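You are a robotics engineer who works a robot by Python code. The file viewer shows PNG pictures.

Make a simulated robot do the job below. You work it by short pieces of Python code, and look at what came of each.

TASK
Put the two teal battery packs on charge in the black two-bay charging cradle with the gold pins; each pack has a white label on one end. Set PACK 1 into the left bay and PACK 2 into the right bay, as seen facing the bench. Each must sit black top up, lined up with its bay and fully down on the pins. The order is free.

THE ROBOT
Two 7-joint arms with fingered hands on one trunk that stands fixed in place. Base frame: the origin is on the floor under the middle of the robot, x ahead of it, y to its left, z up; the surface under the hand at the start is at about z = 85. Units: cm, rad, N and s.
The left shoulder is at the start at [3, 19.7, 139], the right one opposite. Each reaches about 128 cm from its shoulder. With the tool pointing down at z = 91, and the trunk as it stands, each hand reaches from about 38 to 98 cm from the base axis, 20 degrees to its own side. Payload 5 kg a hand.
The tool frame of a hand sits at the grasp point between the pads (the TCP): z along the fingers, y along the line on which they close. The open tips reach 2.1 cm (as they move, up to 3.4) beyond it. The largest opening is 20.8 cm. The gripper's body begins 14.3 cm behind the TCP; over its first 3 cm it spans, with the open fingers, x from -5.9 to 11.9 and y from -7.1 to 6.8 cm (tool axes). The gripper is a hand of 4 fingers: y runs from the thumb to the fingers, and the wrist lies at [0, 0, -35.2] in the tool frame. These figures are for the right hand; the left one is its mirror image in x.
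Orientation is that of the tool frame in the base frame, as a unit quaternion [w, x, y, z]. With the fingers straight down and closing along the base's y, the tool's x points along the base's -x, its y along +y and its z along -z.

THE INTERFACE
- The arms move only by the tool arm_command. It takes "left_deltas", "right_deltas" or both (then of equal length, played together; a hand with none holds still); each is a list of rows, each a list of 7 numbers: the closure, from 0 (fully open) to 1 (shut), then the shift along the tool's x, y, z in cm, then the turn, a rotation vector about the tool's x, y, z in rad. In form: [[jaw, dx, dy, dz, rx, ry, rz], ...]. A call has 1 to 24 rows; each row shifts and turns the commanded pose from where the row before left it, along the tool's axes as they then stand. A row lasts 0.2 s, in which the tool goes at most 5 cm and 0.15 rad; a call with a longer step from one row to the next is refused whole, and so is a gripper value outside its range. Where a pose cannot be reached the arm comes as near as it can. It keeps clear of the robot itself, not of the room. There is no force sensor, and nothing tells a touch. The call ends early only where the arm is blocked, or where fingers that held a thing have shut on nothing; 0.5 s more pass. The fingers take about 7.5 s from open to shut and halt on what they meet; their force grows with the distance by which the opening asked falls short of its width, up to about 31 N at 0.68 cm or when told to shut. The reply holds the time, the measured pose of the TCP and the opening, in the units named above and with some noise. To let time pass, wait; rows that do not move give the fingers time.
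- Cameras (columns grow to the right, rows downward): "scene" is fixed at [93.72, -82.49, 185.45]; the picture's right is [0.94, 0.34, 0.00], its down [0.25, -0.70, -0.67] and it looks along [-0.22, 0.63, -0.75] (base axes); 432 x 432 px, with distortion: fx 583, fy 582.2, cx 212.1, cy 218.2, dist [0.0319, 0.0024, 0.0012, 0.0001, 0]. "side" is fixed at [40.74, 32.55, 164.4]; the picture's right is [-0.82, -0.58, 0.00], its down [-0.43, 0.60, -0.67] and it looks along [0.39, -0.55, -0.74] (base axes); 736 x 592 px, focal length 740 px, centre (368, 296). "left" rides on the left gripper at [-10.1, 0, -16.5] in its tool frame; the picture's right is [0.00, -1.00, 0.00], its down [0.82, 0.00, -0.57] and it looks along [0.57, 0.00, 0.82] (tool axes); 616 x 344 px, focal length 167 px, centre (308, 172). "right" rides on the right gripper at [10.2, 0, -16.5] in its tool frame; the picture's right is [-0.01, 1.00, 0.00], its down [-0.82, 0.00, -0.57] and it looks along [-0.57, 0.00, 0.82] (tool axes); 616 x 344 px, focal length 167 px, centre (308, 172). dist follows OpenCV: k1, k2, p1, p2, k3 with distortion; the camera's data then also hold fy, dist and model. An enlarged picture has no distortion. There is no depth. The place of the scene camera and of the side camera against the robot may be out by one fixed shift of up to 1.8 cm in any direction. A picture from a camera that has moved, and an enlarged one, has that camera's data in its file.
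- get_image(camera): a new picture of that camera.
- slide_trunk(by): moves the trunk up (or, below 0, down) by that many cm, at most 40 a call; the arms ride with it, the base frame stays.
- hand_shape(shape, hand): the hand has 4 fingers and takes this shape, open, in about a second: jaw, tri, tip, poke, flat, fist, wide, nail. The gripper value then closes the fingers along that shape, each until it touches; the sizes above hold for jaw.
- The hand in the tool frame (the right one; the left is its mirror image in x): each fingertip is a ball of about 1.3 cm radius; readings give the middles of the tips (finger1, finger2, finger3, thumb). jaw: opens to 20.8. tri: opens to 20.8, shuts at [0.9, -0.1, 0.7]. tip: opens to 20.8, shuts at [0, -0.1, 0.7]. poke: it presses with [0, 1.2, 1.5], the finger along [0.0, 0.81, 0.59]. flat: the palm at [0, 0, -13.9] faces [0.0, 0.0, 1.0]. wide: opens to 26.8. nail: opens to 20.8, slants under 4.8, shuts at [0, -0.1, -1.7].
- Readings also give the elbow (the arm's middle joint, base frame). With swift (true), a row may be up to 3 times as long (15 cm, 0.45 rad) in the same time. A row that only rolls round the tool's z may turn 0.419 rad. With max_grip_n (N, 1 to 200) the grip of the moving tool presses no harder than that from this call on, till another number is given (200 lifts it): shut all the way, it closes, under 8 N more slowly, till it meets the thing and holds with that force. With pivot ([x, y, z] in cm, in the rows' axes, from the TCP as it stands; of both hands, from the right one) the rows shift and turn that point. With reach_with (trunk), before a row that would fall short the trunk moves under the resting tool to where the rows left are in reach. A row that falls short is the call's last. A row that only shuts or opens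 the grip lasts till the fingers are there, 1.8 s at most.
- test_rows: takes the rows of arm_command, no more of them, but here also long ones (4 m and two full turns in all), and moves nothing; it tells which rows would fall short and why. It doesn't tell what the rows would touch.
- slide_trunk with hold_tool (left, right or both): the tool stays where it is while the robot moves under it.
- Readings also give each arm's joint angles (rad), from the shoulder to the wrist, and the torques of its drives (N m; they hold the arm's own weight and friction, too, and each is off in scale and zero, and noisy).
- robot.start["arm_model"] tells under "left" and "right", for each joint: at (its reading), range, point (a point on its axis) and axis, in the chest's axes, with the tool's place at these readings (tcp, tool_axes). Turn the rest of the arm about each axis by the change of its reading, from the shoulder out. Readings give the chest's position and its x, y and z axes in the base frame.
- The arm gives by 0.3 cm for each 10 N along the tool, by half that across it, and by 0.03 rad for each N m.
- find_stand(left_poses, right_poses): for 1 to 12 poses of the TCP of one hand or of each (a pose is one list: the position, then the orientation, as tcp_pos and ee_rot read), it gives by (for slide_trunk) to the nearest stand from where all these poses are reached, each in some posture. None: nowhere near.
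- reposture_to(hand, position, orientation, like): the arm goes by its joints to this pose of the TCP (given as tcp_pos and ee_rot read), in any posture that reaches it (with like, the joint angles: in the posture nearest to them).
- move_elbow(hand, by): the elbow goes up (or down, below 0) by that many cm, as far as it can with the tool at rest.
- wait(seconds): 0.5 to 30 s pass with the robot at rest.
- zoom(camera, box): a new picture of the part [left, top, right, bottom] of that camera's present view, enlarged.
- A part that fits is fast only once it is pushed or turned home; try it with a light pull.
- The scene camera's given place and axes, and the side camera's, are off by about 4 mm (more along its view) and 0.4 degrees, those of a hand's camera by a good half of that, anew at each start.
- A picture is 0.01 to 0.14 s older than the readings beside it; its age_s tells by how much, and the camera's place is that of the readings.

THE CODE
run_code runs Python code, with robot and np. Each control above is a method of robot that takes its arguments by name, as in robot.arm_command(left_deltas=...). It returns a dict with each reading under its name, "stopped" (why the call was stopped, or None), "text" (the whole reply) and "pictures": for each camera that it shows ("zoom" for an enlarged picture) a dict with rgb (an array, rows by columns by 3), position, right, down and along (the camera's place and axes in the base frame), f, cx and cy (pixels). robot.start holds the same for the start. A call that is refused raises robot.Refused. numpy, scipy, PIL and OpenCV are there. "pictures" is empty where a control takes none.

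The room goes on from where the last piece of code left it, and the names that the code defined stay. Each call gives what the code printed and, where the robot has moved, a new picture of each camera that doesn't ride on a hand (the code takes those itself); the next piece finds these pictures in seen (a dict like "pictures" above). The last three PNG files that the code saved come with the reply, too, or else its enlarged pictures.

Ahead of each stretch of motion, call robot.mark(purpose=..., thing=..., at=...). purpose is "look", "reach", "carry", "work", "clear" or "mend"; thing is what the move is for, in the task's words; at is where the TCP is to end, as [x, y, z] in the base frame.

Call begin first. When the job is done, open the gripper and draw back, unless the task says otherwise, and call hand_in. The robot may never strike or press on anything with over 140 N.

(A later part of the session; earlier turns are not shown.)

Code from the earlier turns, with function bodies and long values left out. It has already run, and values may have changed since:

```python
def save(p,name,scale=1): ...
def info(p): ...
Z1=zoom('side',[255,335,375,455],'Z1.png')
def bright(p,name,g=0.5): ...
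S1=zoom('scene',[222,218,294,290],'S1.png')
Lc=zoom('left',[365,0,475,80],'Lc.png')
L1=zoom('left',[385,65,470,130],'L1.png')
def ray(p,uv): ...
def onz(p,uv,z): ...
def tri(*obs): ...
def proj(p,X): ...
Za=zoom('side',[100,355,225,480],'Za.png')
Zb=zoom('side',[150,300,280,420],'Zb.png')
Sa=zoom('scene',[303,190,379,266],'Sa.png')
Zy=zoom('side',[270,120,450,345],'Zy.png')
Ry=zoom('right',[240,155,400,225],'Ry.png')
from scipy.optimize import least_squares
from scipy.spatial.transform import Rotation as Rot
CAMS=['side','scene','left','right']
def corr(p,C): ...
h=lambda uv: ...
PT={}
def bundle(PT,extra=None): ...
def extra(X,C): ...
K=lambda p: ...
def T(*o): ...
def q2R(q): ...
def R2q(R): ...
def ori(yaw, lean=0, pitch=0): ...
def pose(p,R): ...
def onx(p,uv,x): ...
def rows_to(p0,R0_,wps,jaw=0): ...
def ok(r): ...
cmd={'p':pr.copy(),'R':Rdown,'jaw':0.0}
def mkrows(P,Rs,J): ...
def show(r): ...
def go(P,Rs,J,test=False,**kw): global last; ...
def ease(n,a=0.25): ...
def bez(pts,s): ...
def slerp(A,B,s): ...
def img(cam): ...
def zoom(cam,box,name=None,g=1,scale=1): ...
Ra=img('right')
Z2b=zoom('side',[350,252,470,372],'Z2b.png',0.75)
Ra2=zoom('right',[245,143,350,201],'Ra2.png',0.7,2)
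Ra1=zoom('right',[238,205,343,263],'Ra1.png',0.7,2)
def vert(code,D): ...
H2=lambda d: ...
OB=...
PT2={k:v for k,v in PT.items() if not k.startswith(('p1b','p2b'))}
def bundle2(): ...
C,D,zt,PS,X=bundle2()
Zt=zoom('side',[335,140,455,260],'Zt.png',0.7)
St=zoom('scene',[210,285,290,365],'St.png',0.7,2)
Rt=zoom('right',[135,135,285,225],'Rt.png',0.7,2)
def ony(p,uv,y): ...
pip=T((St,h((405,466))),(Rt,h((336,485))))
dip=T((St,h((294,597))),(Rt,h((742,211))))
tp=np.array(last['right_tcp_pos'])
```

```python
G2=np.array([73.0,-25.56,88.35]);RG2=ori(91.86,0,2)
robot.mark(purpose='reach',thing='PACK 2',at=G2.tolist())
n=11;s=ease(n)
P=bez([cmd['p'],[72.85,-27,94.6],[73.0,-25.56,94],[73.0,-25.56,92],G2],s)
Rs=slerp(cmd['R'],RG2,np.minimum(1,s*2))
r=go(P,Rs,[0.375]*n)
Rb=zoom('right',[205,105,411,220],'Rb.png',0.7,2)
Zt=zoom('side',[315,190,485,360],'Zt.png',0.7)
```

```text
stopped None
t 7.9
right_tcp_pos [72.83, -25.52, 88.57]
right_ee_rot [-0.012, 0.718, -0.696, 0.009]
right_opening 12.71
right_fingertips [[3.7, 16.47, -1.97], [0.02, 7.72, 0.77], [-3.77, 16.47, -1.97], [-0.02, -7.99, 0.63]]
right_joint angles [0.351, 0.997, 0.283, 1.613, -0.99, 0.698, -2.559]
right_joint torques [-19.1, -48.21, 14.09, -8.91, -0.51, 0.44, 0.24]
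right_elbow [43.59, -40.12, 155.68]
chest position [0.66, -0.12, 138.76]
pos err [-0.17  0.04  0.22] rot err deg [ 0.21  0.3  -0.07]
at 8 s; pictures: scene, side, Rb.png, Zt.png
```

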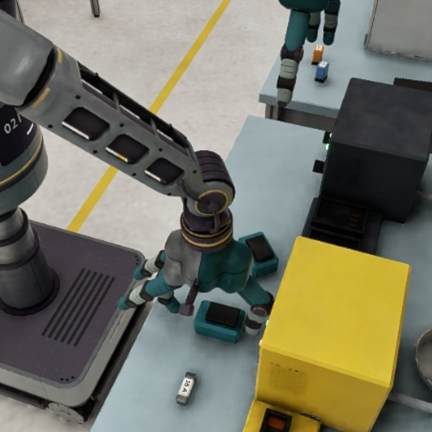

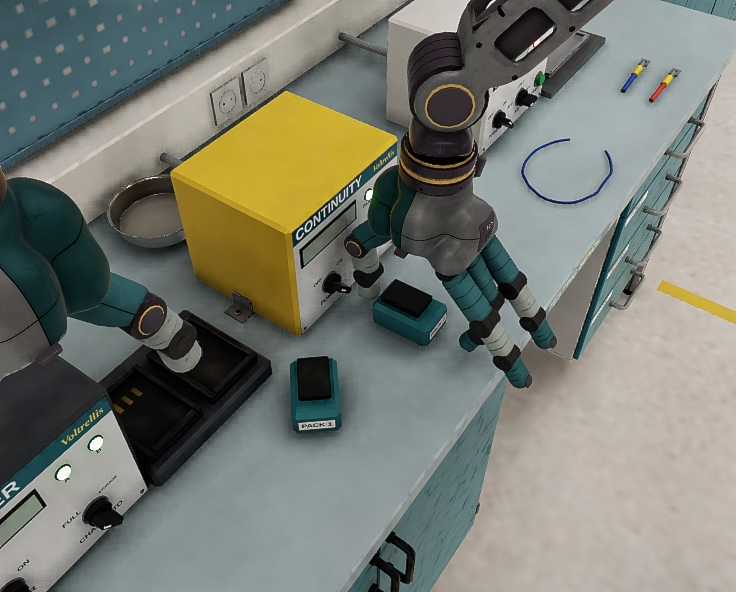

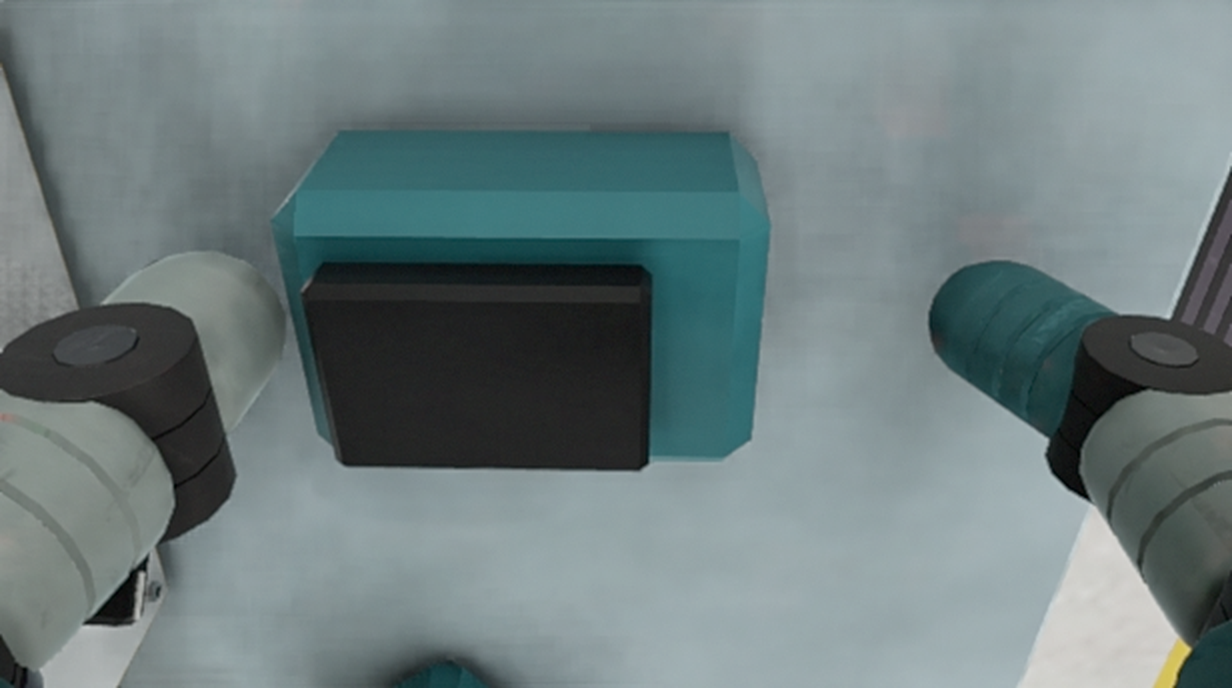

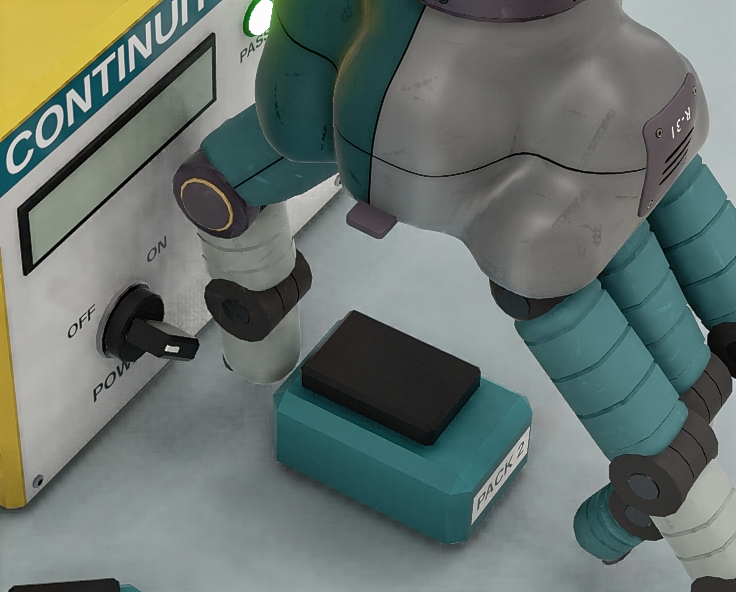

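```python
D=np.array([4.5,3.0,4.2,0.6])
def fitpack(obs,x0,flat=False):
    def res(v):
        R=Rot.from_euler('xyz',v[3:],degrees=True);r=[]
        for p,d,s in obs:
            W=R.apply([vert(c,D) for c in d])+v[:3];r.append(((proj(K(p),W)-np.array(list(d.values())))/s).ravel())
        if flat: r.append(v[3:5]/0.05)
        return np.concatenate(r)
    s=least_squares(res,np.array(x0,float),loss='soft_l1');print('fit',s.x.round(2),'rms',np.sqrt(np.mean(s.fun**2)).round(2));return s.x
o=[(Rb,H2({'+-sb':(339,131),'--sb':(728,132),'--eb':(755,160),'+-s':(296,192),'--s':(738,192),'+-e':(272,221),'--e':(769,222),'+-t':(295,236),'--t':(739,239),'-+t':(726,459),'-+e':(751,440),'++e':(318,435)}),1)]
v=fitpack(o,[74.4,-25.5,84.7,0,0,2]);v=fitpack(o,[74.4,-25.5,84.7,0,0,2],True)
def tips(r): return q2R(r['right_ee_rot']).apply(np.array(r['right_fingertips']))+r['right_tcp_pos']
def inpack(Xw,v): return Rot.from_euler('xyz',v[3:],degrees=True).inv().apply(np.array(Xw)-v[:3]).round(2)
print(inpack(tips(last)[[1,3]],v),info(Rb))
r=robot.get_image(camera='right');print(r.keys());print(r['text'])
```

```text
fit [ 7.429e+01 -2.547e+01  8.474e+01  2.700e-01 -1.000e-02  2.200e+00] rms 0.51
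fit [ 74.29 -25.49  84.73   0.    -0.     2.19] rms 0.51
[[-9.16  0.06  2.84]
 [ 6.54 -0.01  3.45]] {'position': [72.5, -35.67, 104.92], 'right': [-0.9992, -0.025, -0.0311], 'down': [-0.0383, 0.8181, 0.5738], 'along': [0.0111, 0.5745, -0.8184], 'f': 500.0, 'cx': 308.0, 'cy': 200.4, 'age_s': 0.034, 'cam': 'right'}
dict_keys(['stopped', 'text', 'taken', 'pictures'])
taken
at 8 s; pictures: none, as the robot has not moved
```

```python
p0=cmd['p'].copy()
r=go([p0-[0,0,0.15],p0-[0,0,0.25],p0-[0,0,0.25]],[cmd['R']]*3,[1,1,1],max_grip_n=20)
Rb=zoom('right',[205,105,411,220],'Rb.png',0.7,2)
Zt=zoom('side',[315,190,485,360],'Zt.png',0.7)
```

```text
stopped None
t 9.0
right_tcp_pos [72.93, -25.4, 88.25]
right_ee_rot [-0.012, 0.718, -0.696, 0.01]
right_opening 11.45
right_fingertips [[3.7, 16.47, -1.97], [-0.02, 6.48, 0.81], [-3.77, 16.47, -1.97], [-0.01, -7.74, 0.61]]
right_joint angles [0.351, 1.0, 0.279, 1.613, -0.993, 0.693, -2.555]
right_joint torques [-19.12, -47.47, 14.28, -8.94, -0.34, 0.53, 0.26]
right_elbow [43.52, -40.08, 155.42]
chest position [0.66, -0.12, 138.76]
pos err [-0.07  0.16  0.15] rot err deg [ 0.13  0.22 -0.07]
at 11 s; pictures: scene, side, Rb.png, Zt.png
```

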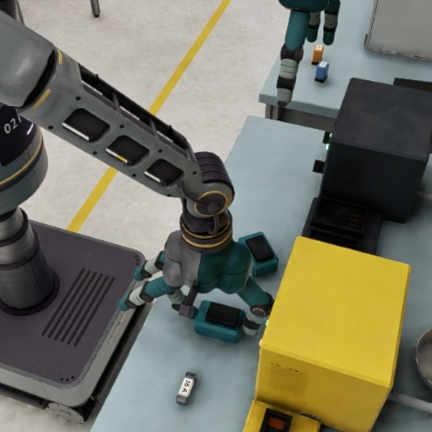

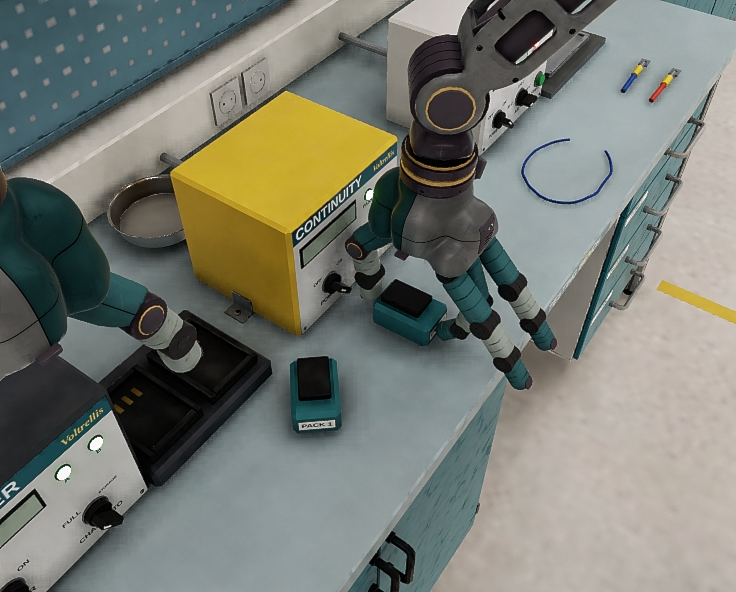

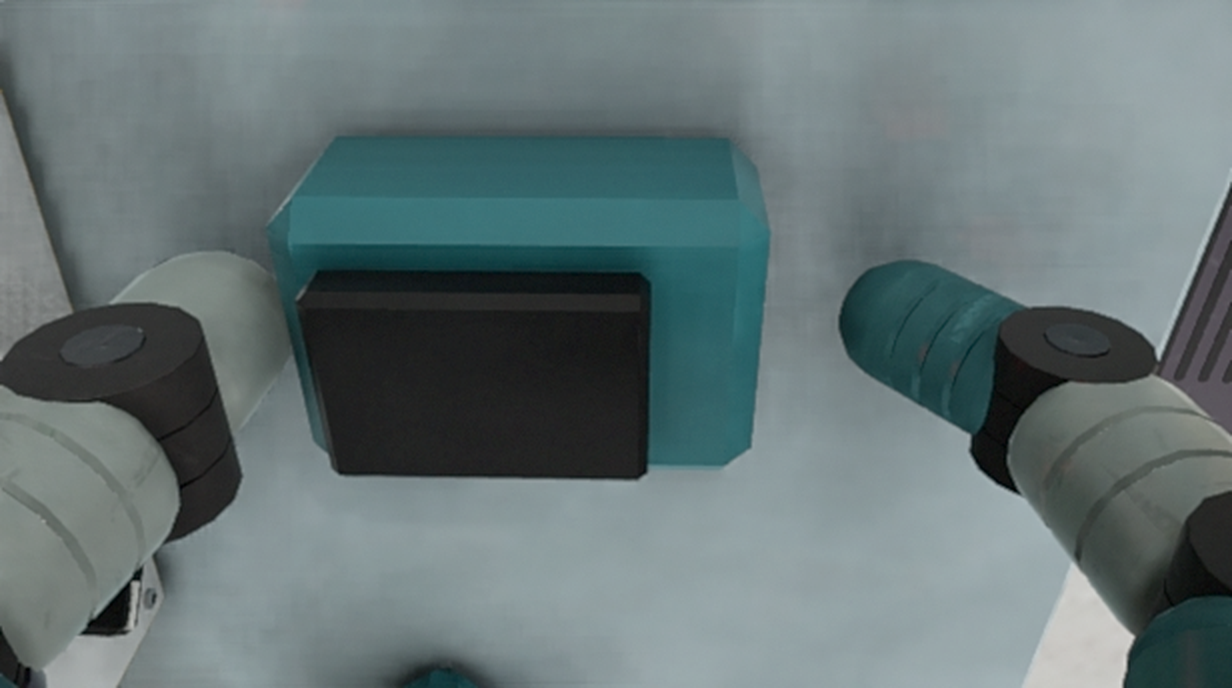

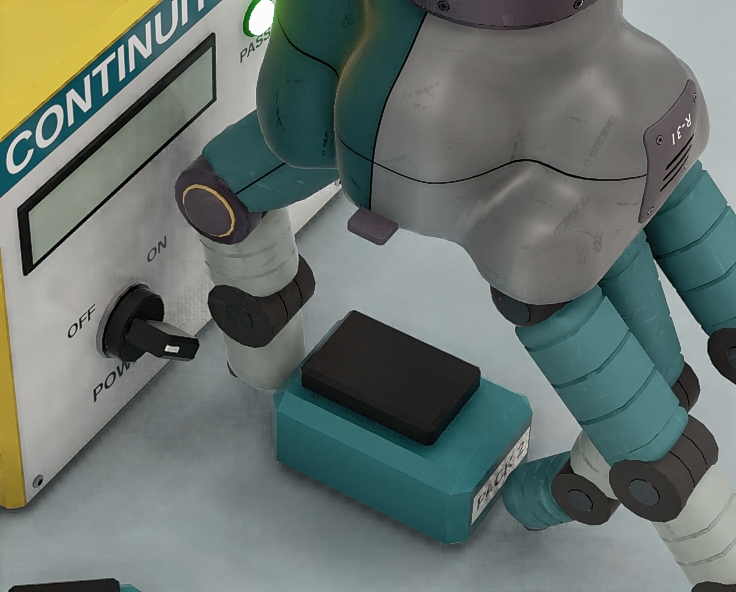

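```python
Rb=zoom('right',[205,105,411,220],'Rb.png',0.7,2)
Zt=zoom('side',[315,190,485,360],'Zt.png',0.7)
print(info(Rb))
print(robot.test_rows(right_deltas=[[1,0,0,0,0,0,0]])['text'])
```

```text
{'position': [72.56, -35.71, 104.67], 'right': [-0.9992, -0.0253, -0.0316], 'down': [-0.0388, 0.8183, 0.5734], 'along': [0.0114, 0.5742, -0.8186], 'f': 500.0, 'cx': 308.0, 'cy': 200.4, 'age_s': 0.034, 'cam': 'right'}
every row is in reach
right fingertips at the last pose, as now bent (base frame): [[56.6, -29.7, 89.5], [69.0, -25.6, 87.4], [56.4, -22.3, 89.5], [80.4, -25.3, 88.0]]
at 11 s; pictures: scene, side, Rb.png, Zt.png
```

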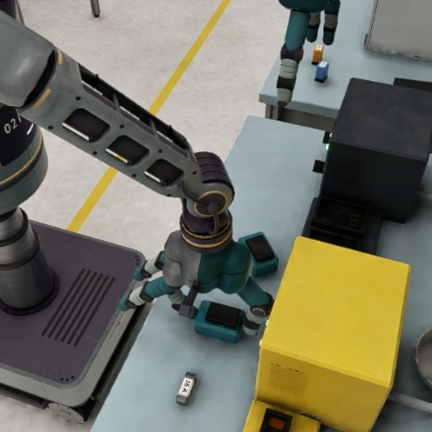

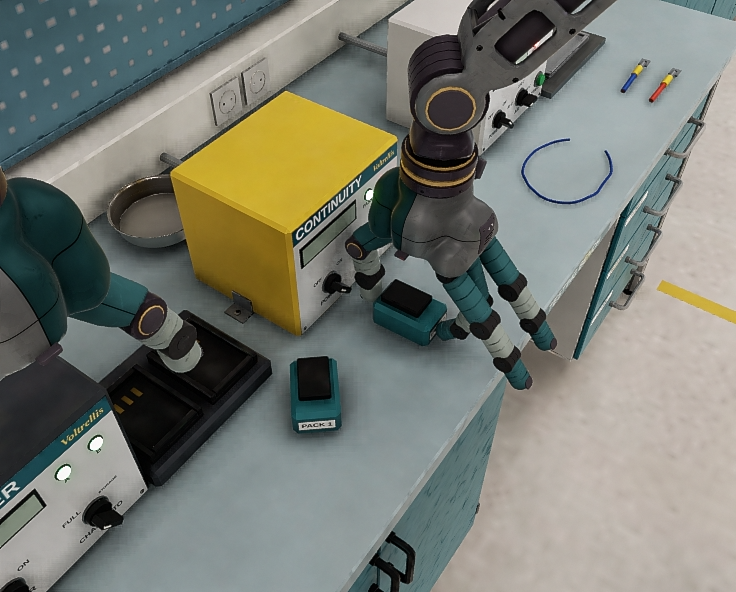

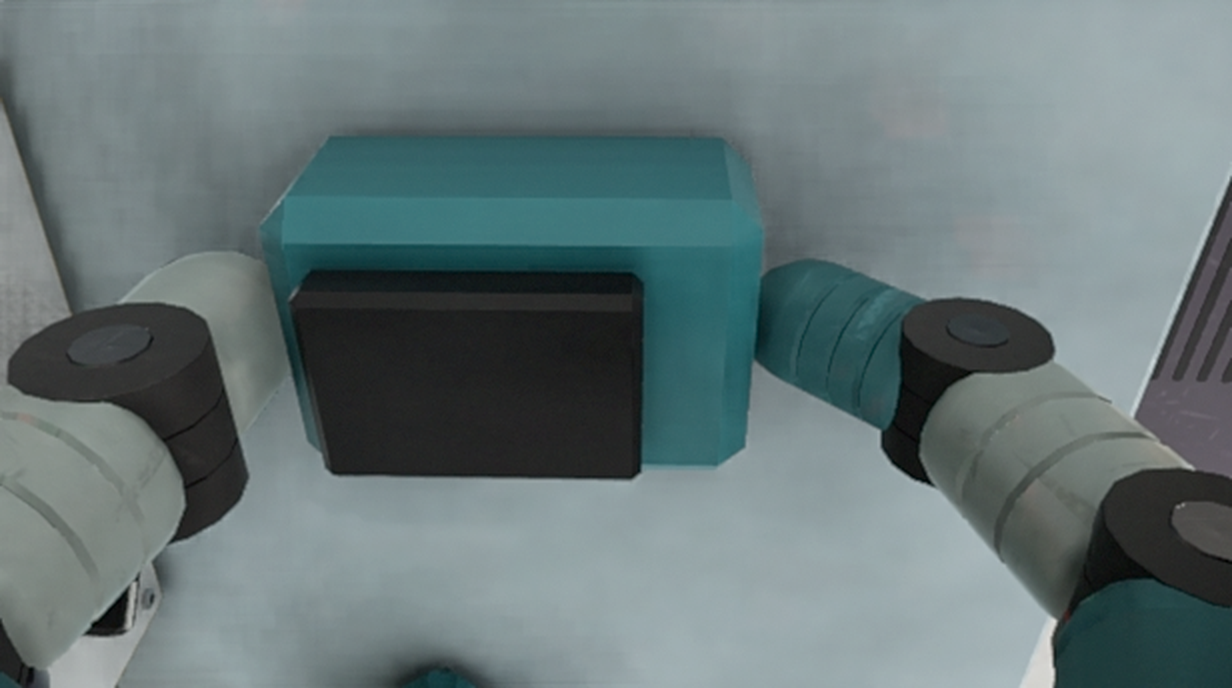

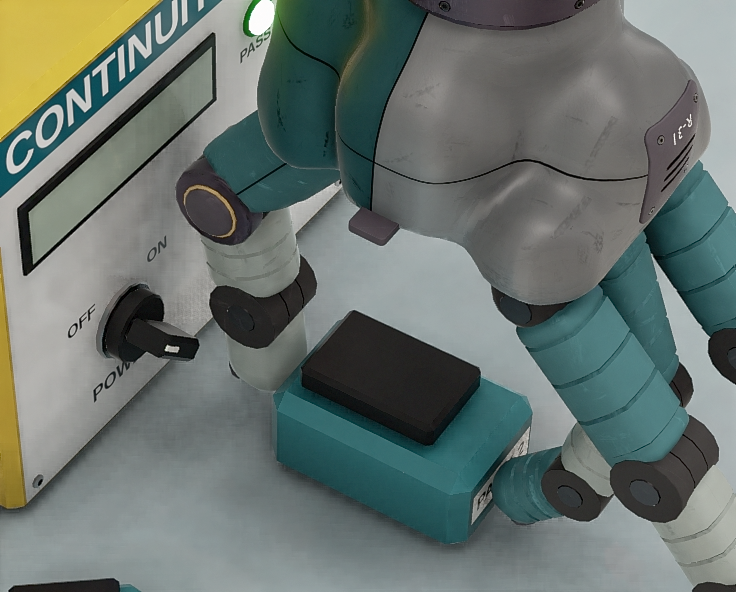

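```python
robot.mark(purpose='carry',thing='PACK 2',at=[89.7,-2.55,92.0])
p0=cmd['p'].copy();n=7;s=ease(n,0.4)
P=bez([p0,p0+[0,0,2],p0+[-1.2,0.3,4]],s)
r=go(P,[cmd['R']]*n,[1]*n)
Rb=zoom('right',[205,105,411,220],'Rb.png',0.7,2)
Zt=zoom('side',[345,225,485,365],'Zt.png',0.7)
```

```text
stopped None
t 12.8
right_tcp_pos [71.67, -25.14, 92.24]
right_ee_rot [-0.011, 0.717, -0.697, 0.009]
right_opening 8.28
right_fingertips [[3.71, 12.34, 0.56], [-0.01, 3.85, 0.76], [-3.68, 12.37, 0.58], [0.03, -7.4, 0.64]]
right_joint angles [0.347, 0.923, 0.3, 1.674, -0.969, 0.717, -2.552]
right_joint torques [-18.97, -48.31, 15.94, -10.42, -0.4, 0.35, 0.14]
right_elbow [41.91, -40.53, 158.76]
chest position [0.74, -0.05, 138.87]
pos err [-0.13  0.12  0.14] rot err deg [ 0.13  0.38 -0.24]
at 13 s; pictures: scene, side, Rb.png, Zt.png
```

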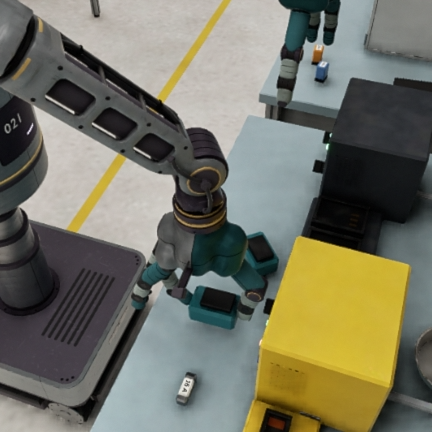

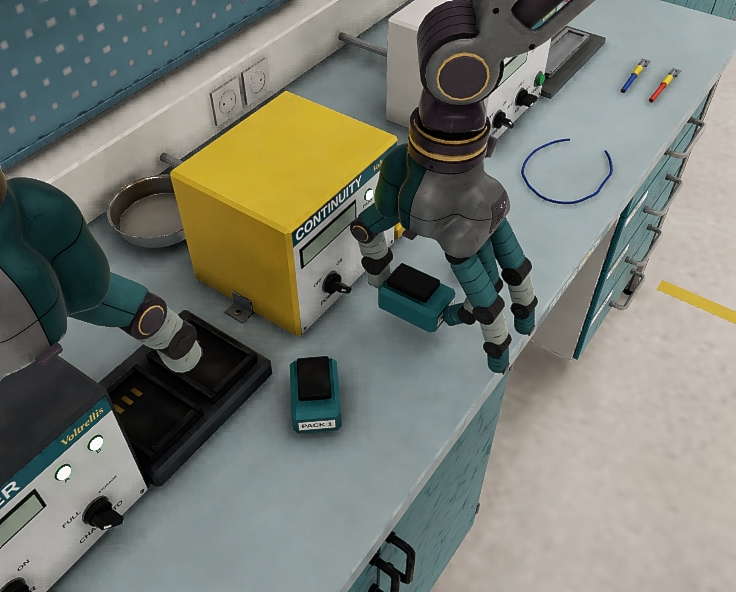

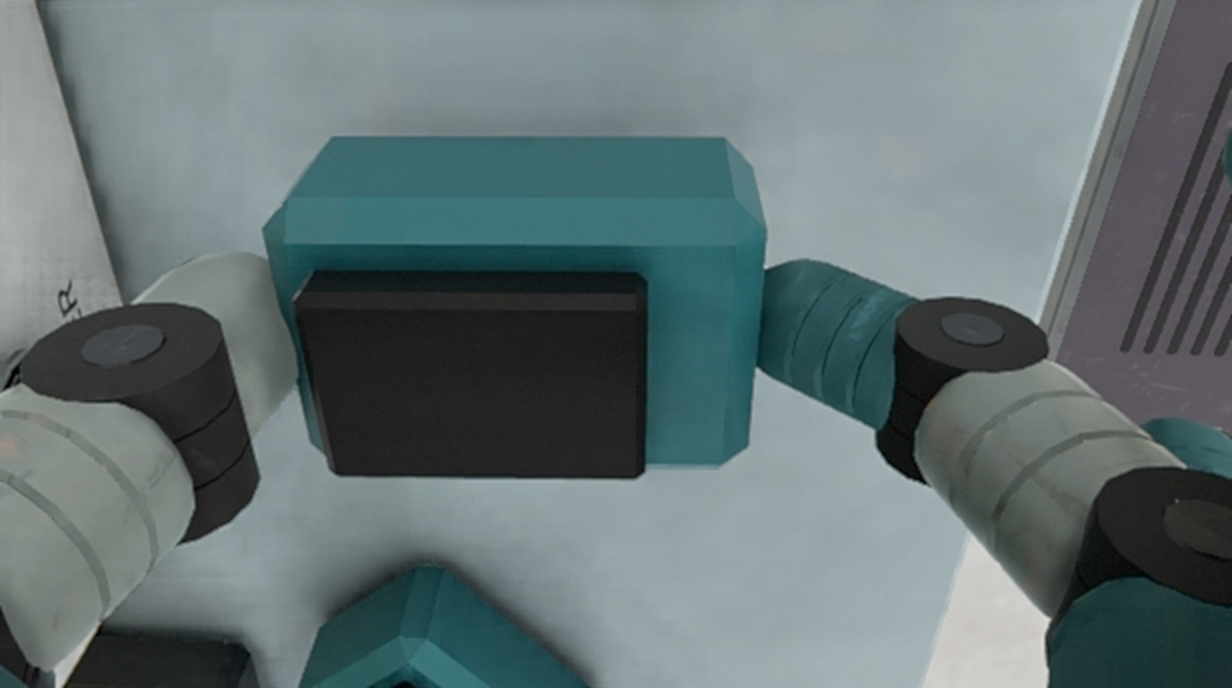

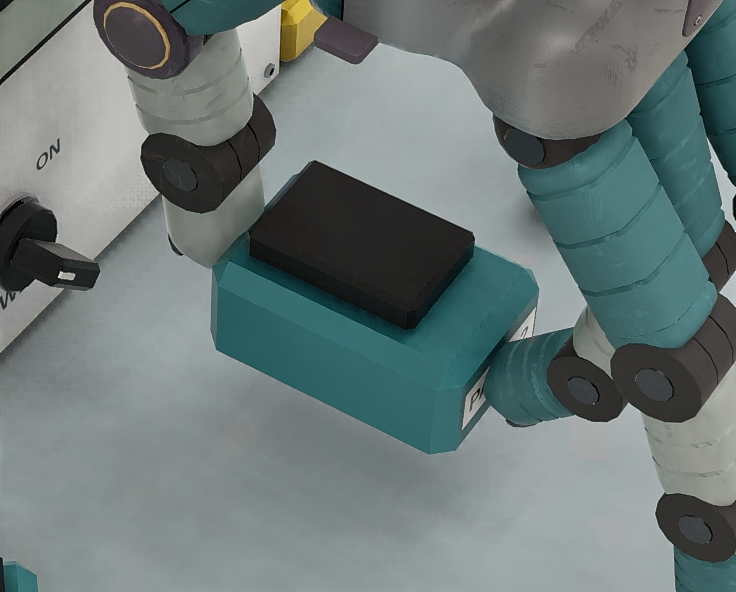

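```python
print(robot.test_rows(right_deltas=[[1,0,0,0,0,0,0]])['text'])
o1=[(Rb,H2({'+-sb':(331,137),'--sb':(724,138),'--eb':(751,166),'+-s':(287,198),'--s':(735,199),'+-e':(263,228),'--e':(767,229),'+-t':(286,243),'--t':(736,246),'-+t':(722,465),'-+e':(749,446),'++e':(310,442)}),1)]
o2=[(Zt,{'++s':(218,284),'++sb':(217,349),'-+s':(433,390),'-+e':(461,388),'-+t':(445,362),'-+sb':(429,454),'-+eb':(456,451),'--e':(538,290)},1.5)]
va=fitpack(o1,[73,-25,88.7,0,0,2]);vb=fitpack(o1+o2,va)
Rb2=zoom('right',[205,105,411,220]);print(np.abs(Rb2['rgb'].astype(float)-Rb['rgb']).mean())
save(img('right'),'R.png',2)
```

```text
every row is in reach
right fingertips at the last pose, as now bent (base frame): [[59.4, -29.3, 91.3], [67.9, -25.3, 91.4], [59.1, -21.9, 91.3], [79.0, -25.0, 92.0]]
fit [ 73.4  -25.27  88.78   0.19  -0.53   2.  ] rms 0.4
fit [ 73.42 -25.23  88.7    0.14  -0.61   1.82] rms 0.81
11.369779082351757
at 13 s; pictures: scene, side, R.png
```

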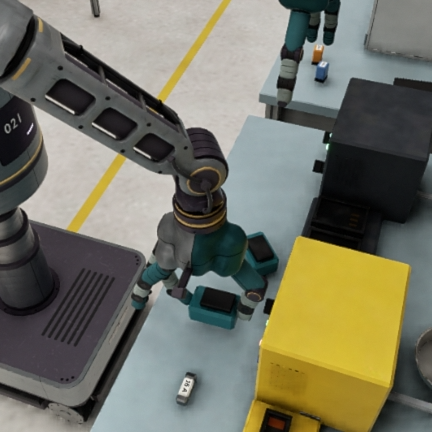

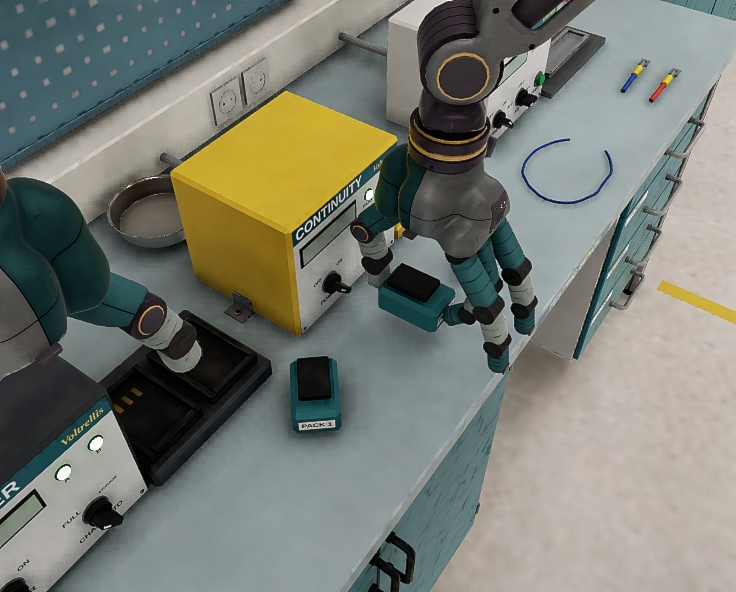

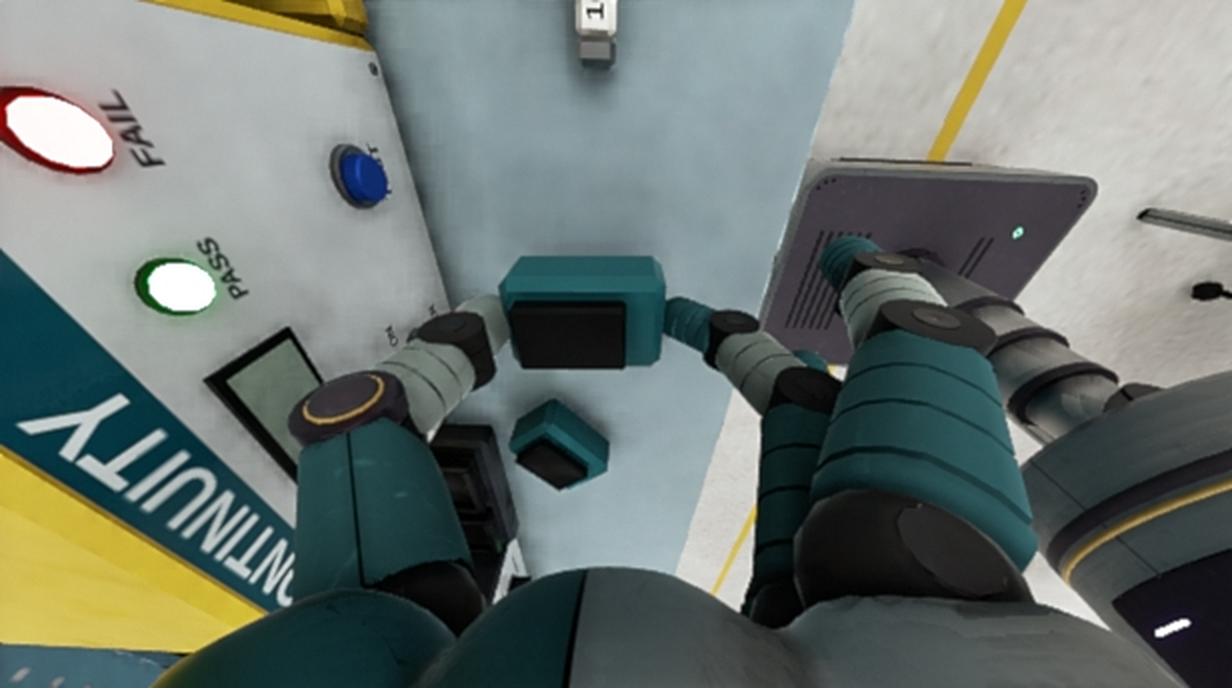

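```python
p0=cmd['p'].copy();n=22;s=ease(n,0.3)
P=bez([p0,p0+[-1.5,2,5],[68.5,-8,97.5],[75,-2.5,97],[88,-2.48,97.5],[89.48,-2.48,94.0]],s)
print(P.round(1))
d=[np.hypot(max(0,85-(p[0]+11.4)),max(0,(p[1]-1.9)+14.4)) for p in P];print('knuckle-tester',np.round(min(d),1))
r=go(P,slerp(cmd['R'],ori(90,0,2),s),[1]*n)
Rb=zoom('right',[205,95,411,210],'Rb.png',0.55,2)
Zt=zoom('side',[135,275,305,425],'Zt.png',0.55)
```

```text
[[ 71.8 -25.2  92.2]
 [ 71.7 -25.   92.5]
 [ 71.5 -24.6  93.1]
 [ 71.2 -23.6  93.9]
 [ 70.9 -22.   94.7]
 [ 70.8 -19.9  95.4]
 [ 70.9 -17.7  96. ]
 [ 71.2 -15.4  96.4]
 [ 71.8 -13.2  96.7]
 [ 72.7 -11.   96.9]
 [ 73.9  -9.   97. ]
 [ 75.5  -7.3  97. ]
 [ 77.3  -5.8  97. ]
 [ 79.3  -4.6  96.9]
 [ 81.4  -3.7  96.7]
 [ 83.7  -3.1  96.4]
 [ 85.8  -2.7  96. ]
 [ 87.5  -2.6  95.5]
 [ 88.6  -2.5  94.9]
 [ 89.2  -2.5  94.4]
 [ 89.4  -2.5  94.1]
 [ 89.5  -2.5  94. ]]
knuckle-tester 1.7
stopped None
t 18.3
right_tcp_pos [89.21, -2.55, 94.24]
right_ee_rot [-0.013, 0.707, -0.707, 0.014]
right_opening 8.27
right_fingertips [[3.71, 12.34, 0.56], [-0.01, 3.85, 0.76], [-3.68, 12.37, 0.58], [0.03, -7.4, 0.64]]
right_joint angles [0.003, 1.332, 0.377, 0.906, -0.84, 1.087, -2.59]
right_joint torques [-23.18, -59.2, 13.91, -13.85, -0.39, 0.29, 0.24]
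right_elbow [50.34, -21.0, 146.48]
chest position [0.7, 0.1, 138.94]
pos err [-0.27 -0.07  0.24] rot err deg [-0.08 -0.19 -0.  ]
at 18 s; pictures: scene, side, Rb.png, Zt.png
```

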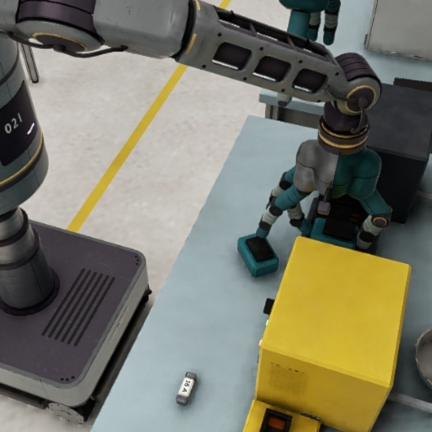

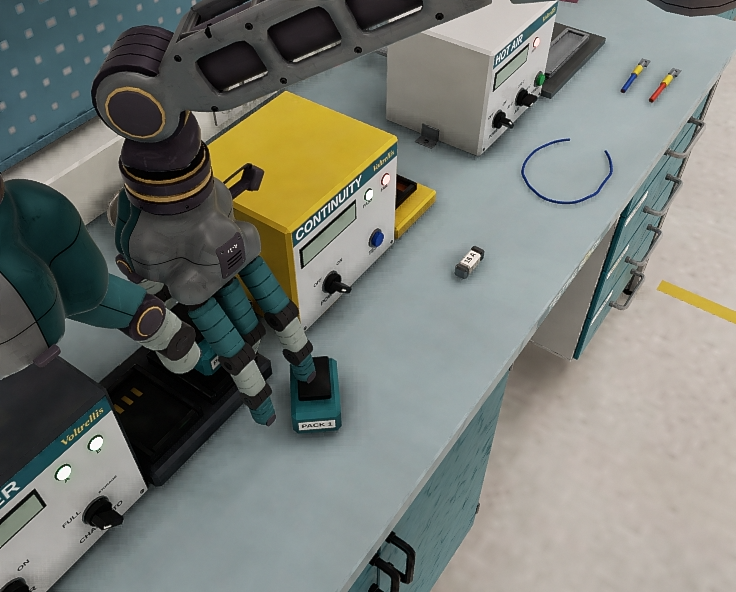

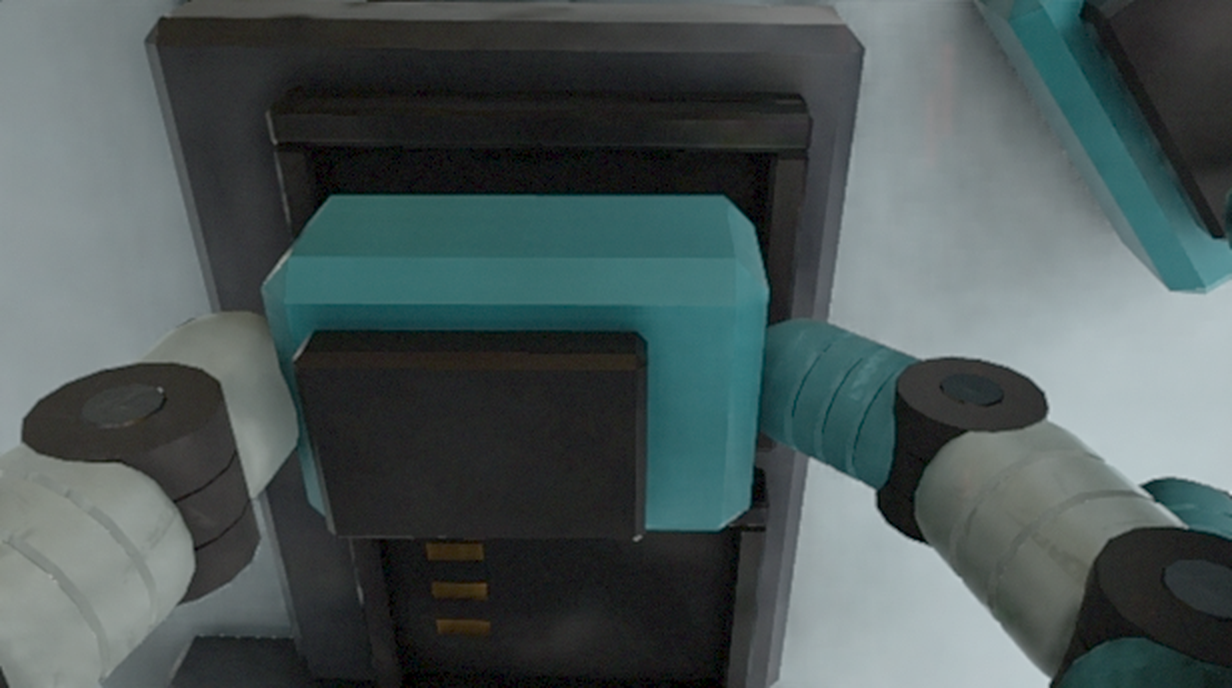

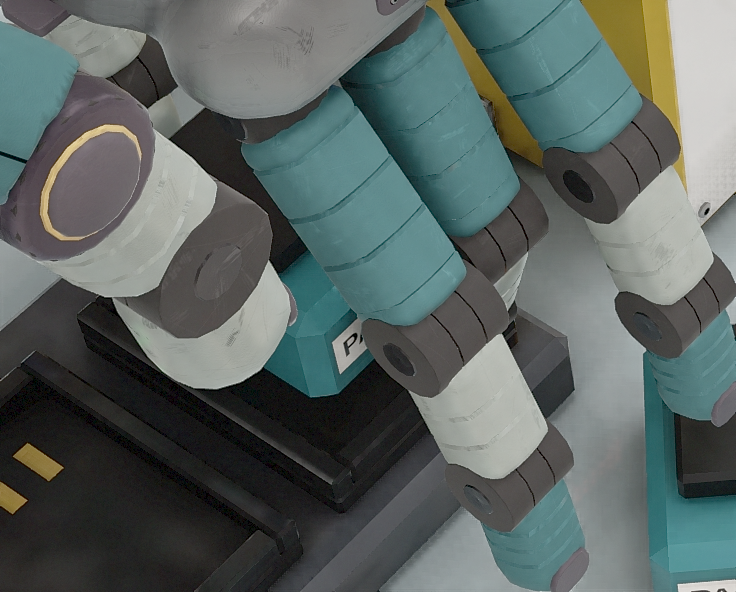

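```python
o1=[(Rb,H2({'+-sb':(331,196),'--sb':(724,197),'--eb':(751,225),'+-s':(287,257),'--s':(734,258),'+-e':(263,288),'--e':(767,289),'+-t':(286,303),'--t':(735,305),'-+t':(721,529),'-+e':(749,509),'++e':(309,503)}),1)]
o2=[(Zt,{'-+sb':(310,397),'-+eb':(334,394),'-+s':(298,339),'-+e':(323,336)},1.5)]
va=fitpack(o1,[91,-2.5,90.7,0,0,0]);vb=fitpack(o1+o2,va)
print('bay corners',[onz(K(Rb),h(uv),89.38).round(2) for uv in [(305,147),(777,152),(739,531)]])
print('tri',T((Rb,h((305,147))),(Zb,(255,104))),T((Rb,h((777,152))),(Zb,(533,272))),T((Rb,h((739,531))),(Za,(507,258))))
for uv,zz in [((426,543),(233,153)),((484,543),(275,182)),((484,560),(257,198)),((431,583),(189,192)),((487,598),(214,237)),((490,634),(169,278))]:
    print(T((Rb,h(uv)),(Za,zz)))
print(tips(last).round(2))
print('P1 black top z',T((Z1,(291,309)),(S1,(243,99))),T((Ra1,h((572,382))),(Z1,(428,106))),T((Ra1,h((650,575))),(Z1,(293,308))))
Sx=zoom('scene',[228,185,328,285],'Sx.png',0.7,2)
Lx=zoom('left',[365,0,495,125],'Lx.png',0.6,2)
```

```text
fit [91.07 -2.6  90.58  0.19 -0.53  0.44] rms 0.58
fit [ 9.111e+01 -2.560e+00  9.056e+01  5.000e-01 -1.130e+00  5.000e-02] rms 1.05
bay corners [array([96.  , -5.99, 89.38]), array([86.01, -5.99, 89.38]), array([86.1 ,  4.17, 89.38])]
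tri (array([96.1 , -5.91, 89.21]), [0.04, 0.04]) (array([86.08, -5.91, 89.35]), [0.1, 0.1]) (array([86.15,  4.22, 89.37]), [0.07, 0.07])
(array([94.91,  5.66, 88.42]), [0.05, 0.05])
(array([93.28,  5.65, 88.41]), [0.1, 0.1])
(array([93.31,  6.27, 88.41]), [0.08, 0.08])
(array([94.92,  7.17, 88.43]), [0.05, 0.05])
(array([93.33,  7.75, 88.41]), [0.07, 0.07])
(array([93.35,  9.26, 88.37]), [0.07, 0.07])
[[76.9  -6.26 93.21]
 [85.39 -2.54 93.33]
 [76.87  1.13 93.18]
 [96.63 -2.58 93.88]]
P1 black top z (array([76.62, -4.27, 89.8 ]), [0.05, 0.05]) (array([ 77.54, -11.02,  90.08]), [0.04, 0.04]) (array([76.59, -4.28, 89.92]), [0.09, 0.09])
at 18 s; pictures: Sx.png, Lx.png
```

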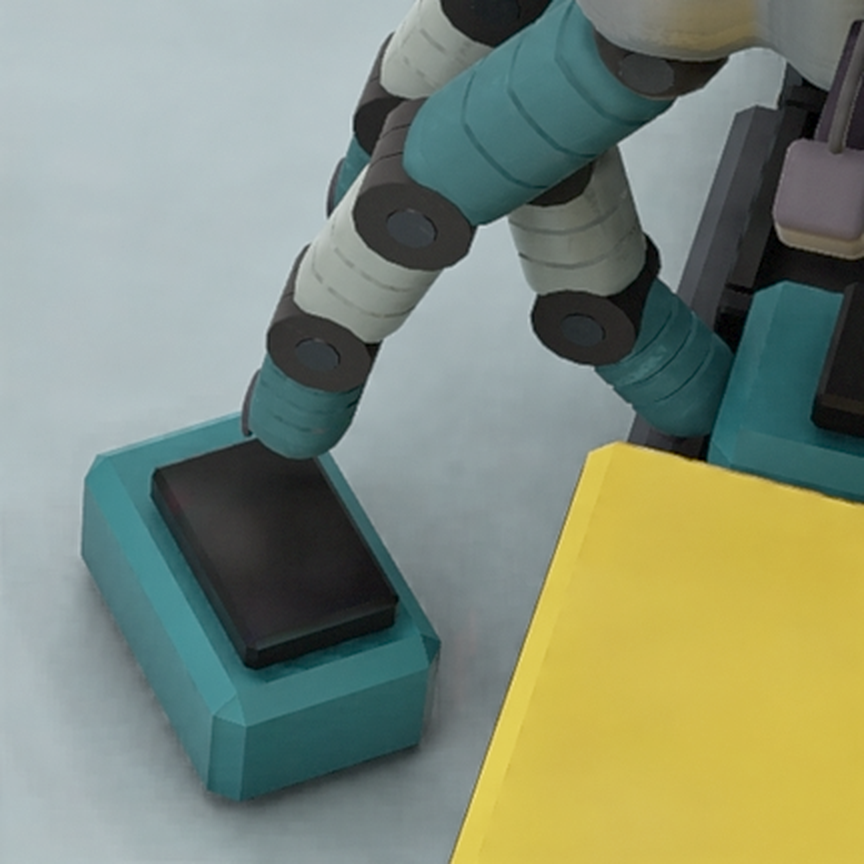

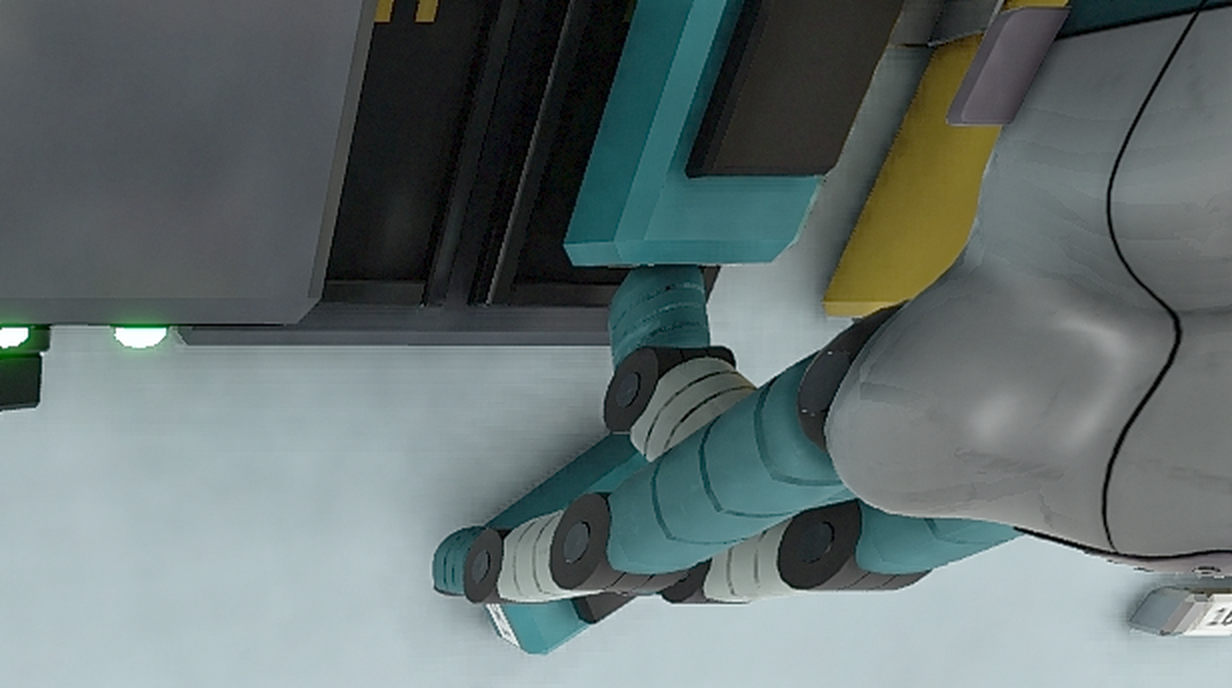

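```python
p0=cmd['p'].copy();n=8;s=ease(n,0.45)
P=bez([p0,[89.55,-2.5,91.9]],s)
r=go(P,slerp(cmd['R'],ori(90,0,0),np.minimum(1,s*1.5)),[1]*n)
print(tips(last).round(2))
Rb=zoom('right',[205,95,411,210],'Rb.png',0.55,2)
Zt=zoom('side',[170,325,350,450],'Zt.png',0.55)
Sx=zoom('scene',[228,195,318,285],'Sx.png',0.7,2)
```

```text
stopped None
t 19.9
right_tcp_pos [89.54, -2.38, 92.26]
right_ee_rot [0.001, -0.707, 0.707, -0.002]
right_opening 8.27
right_fingertips [[3.71, 12.34, 0.56], [-0.01, 3.85, 0.76], [-3.68, 12.37, 0.58], [0.03, -7.4, 0.64]]
right_joint angles [-0.002, 1.398, 0.382, 0.801, -0.82, 1.14, -2.639]
right_joint torques [-23.5, -58.9, 12.27, -12.93, -0.51, 0.3, 0.21]
right_elbow [50.75, -19.36, 143.64]
chest position [0.67, 0.11, 138.94]
pos err [-0.01  0.12  0.36] rot err deg [-0.08 -0.24  0.  ]
[[77.2  -6.09 91.65]
 [85.69 -2.37 91.48]
 [77.17  1.3  91.62]
 [96.94 -2.41 91.65]]
at 20 s; pictures: scene, side, Rb.png, Zt.png, Sx.png
```

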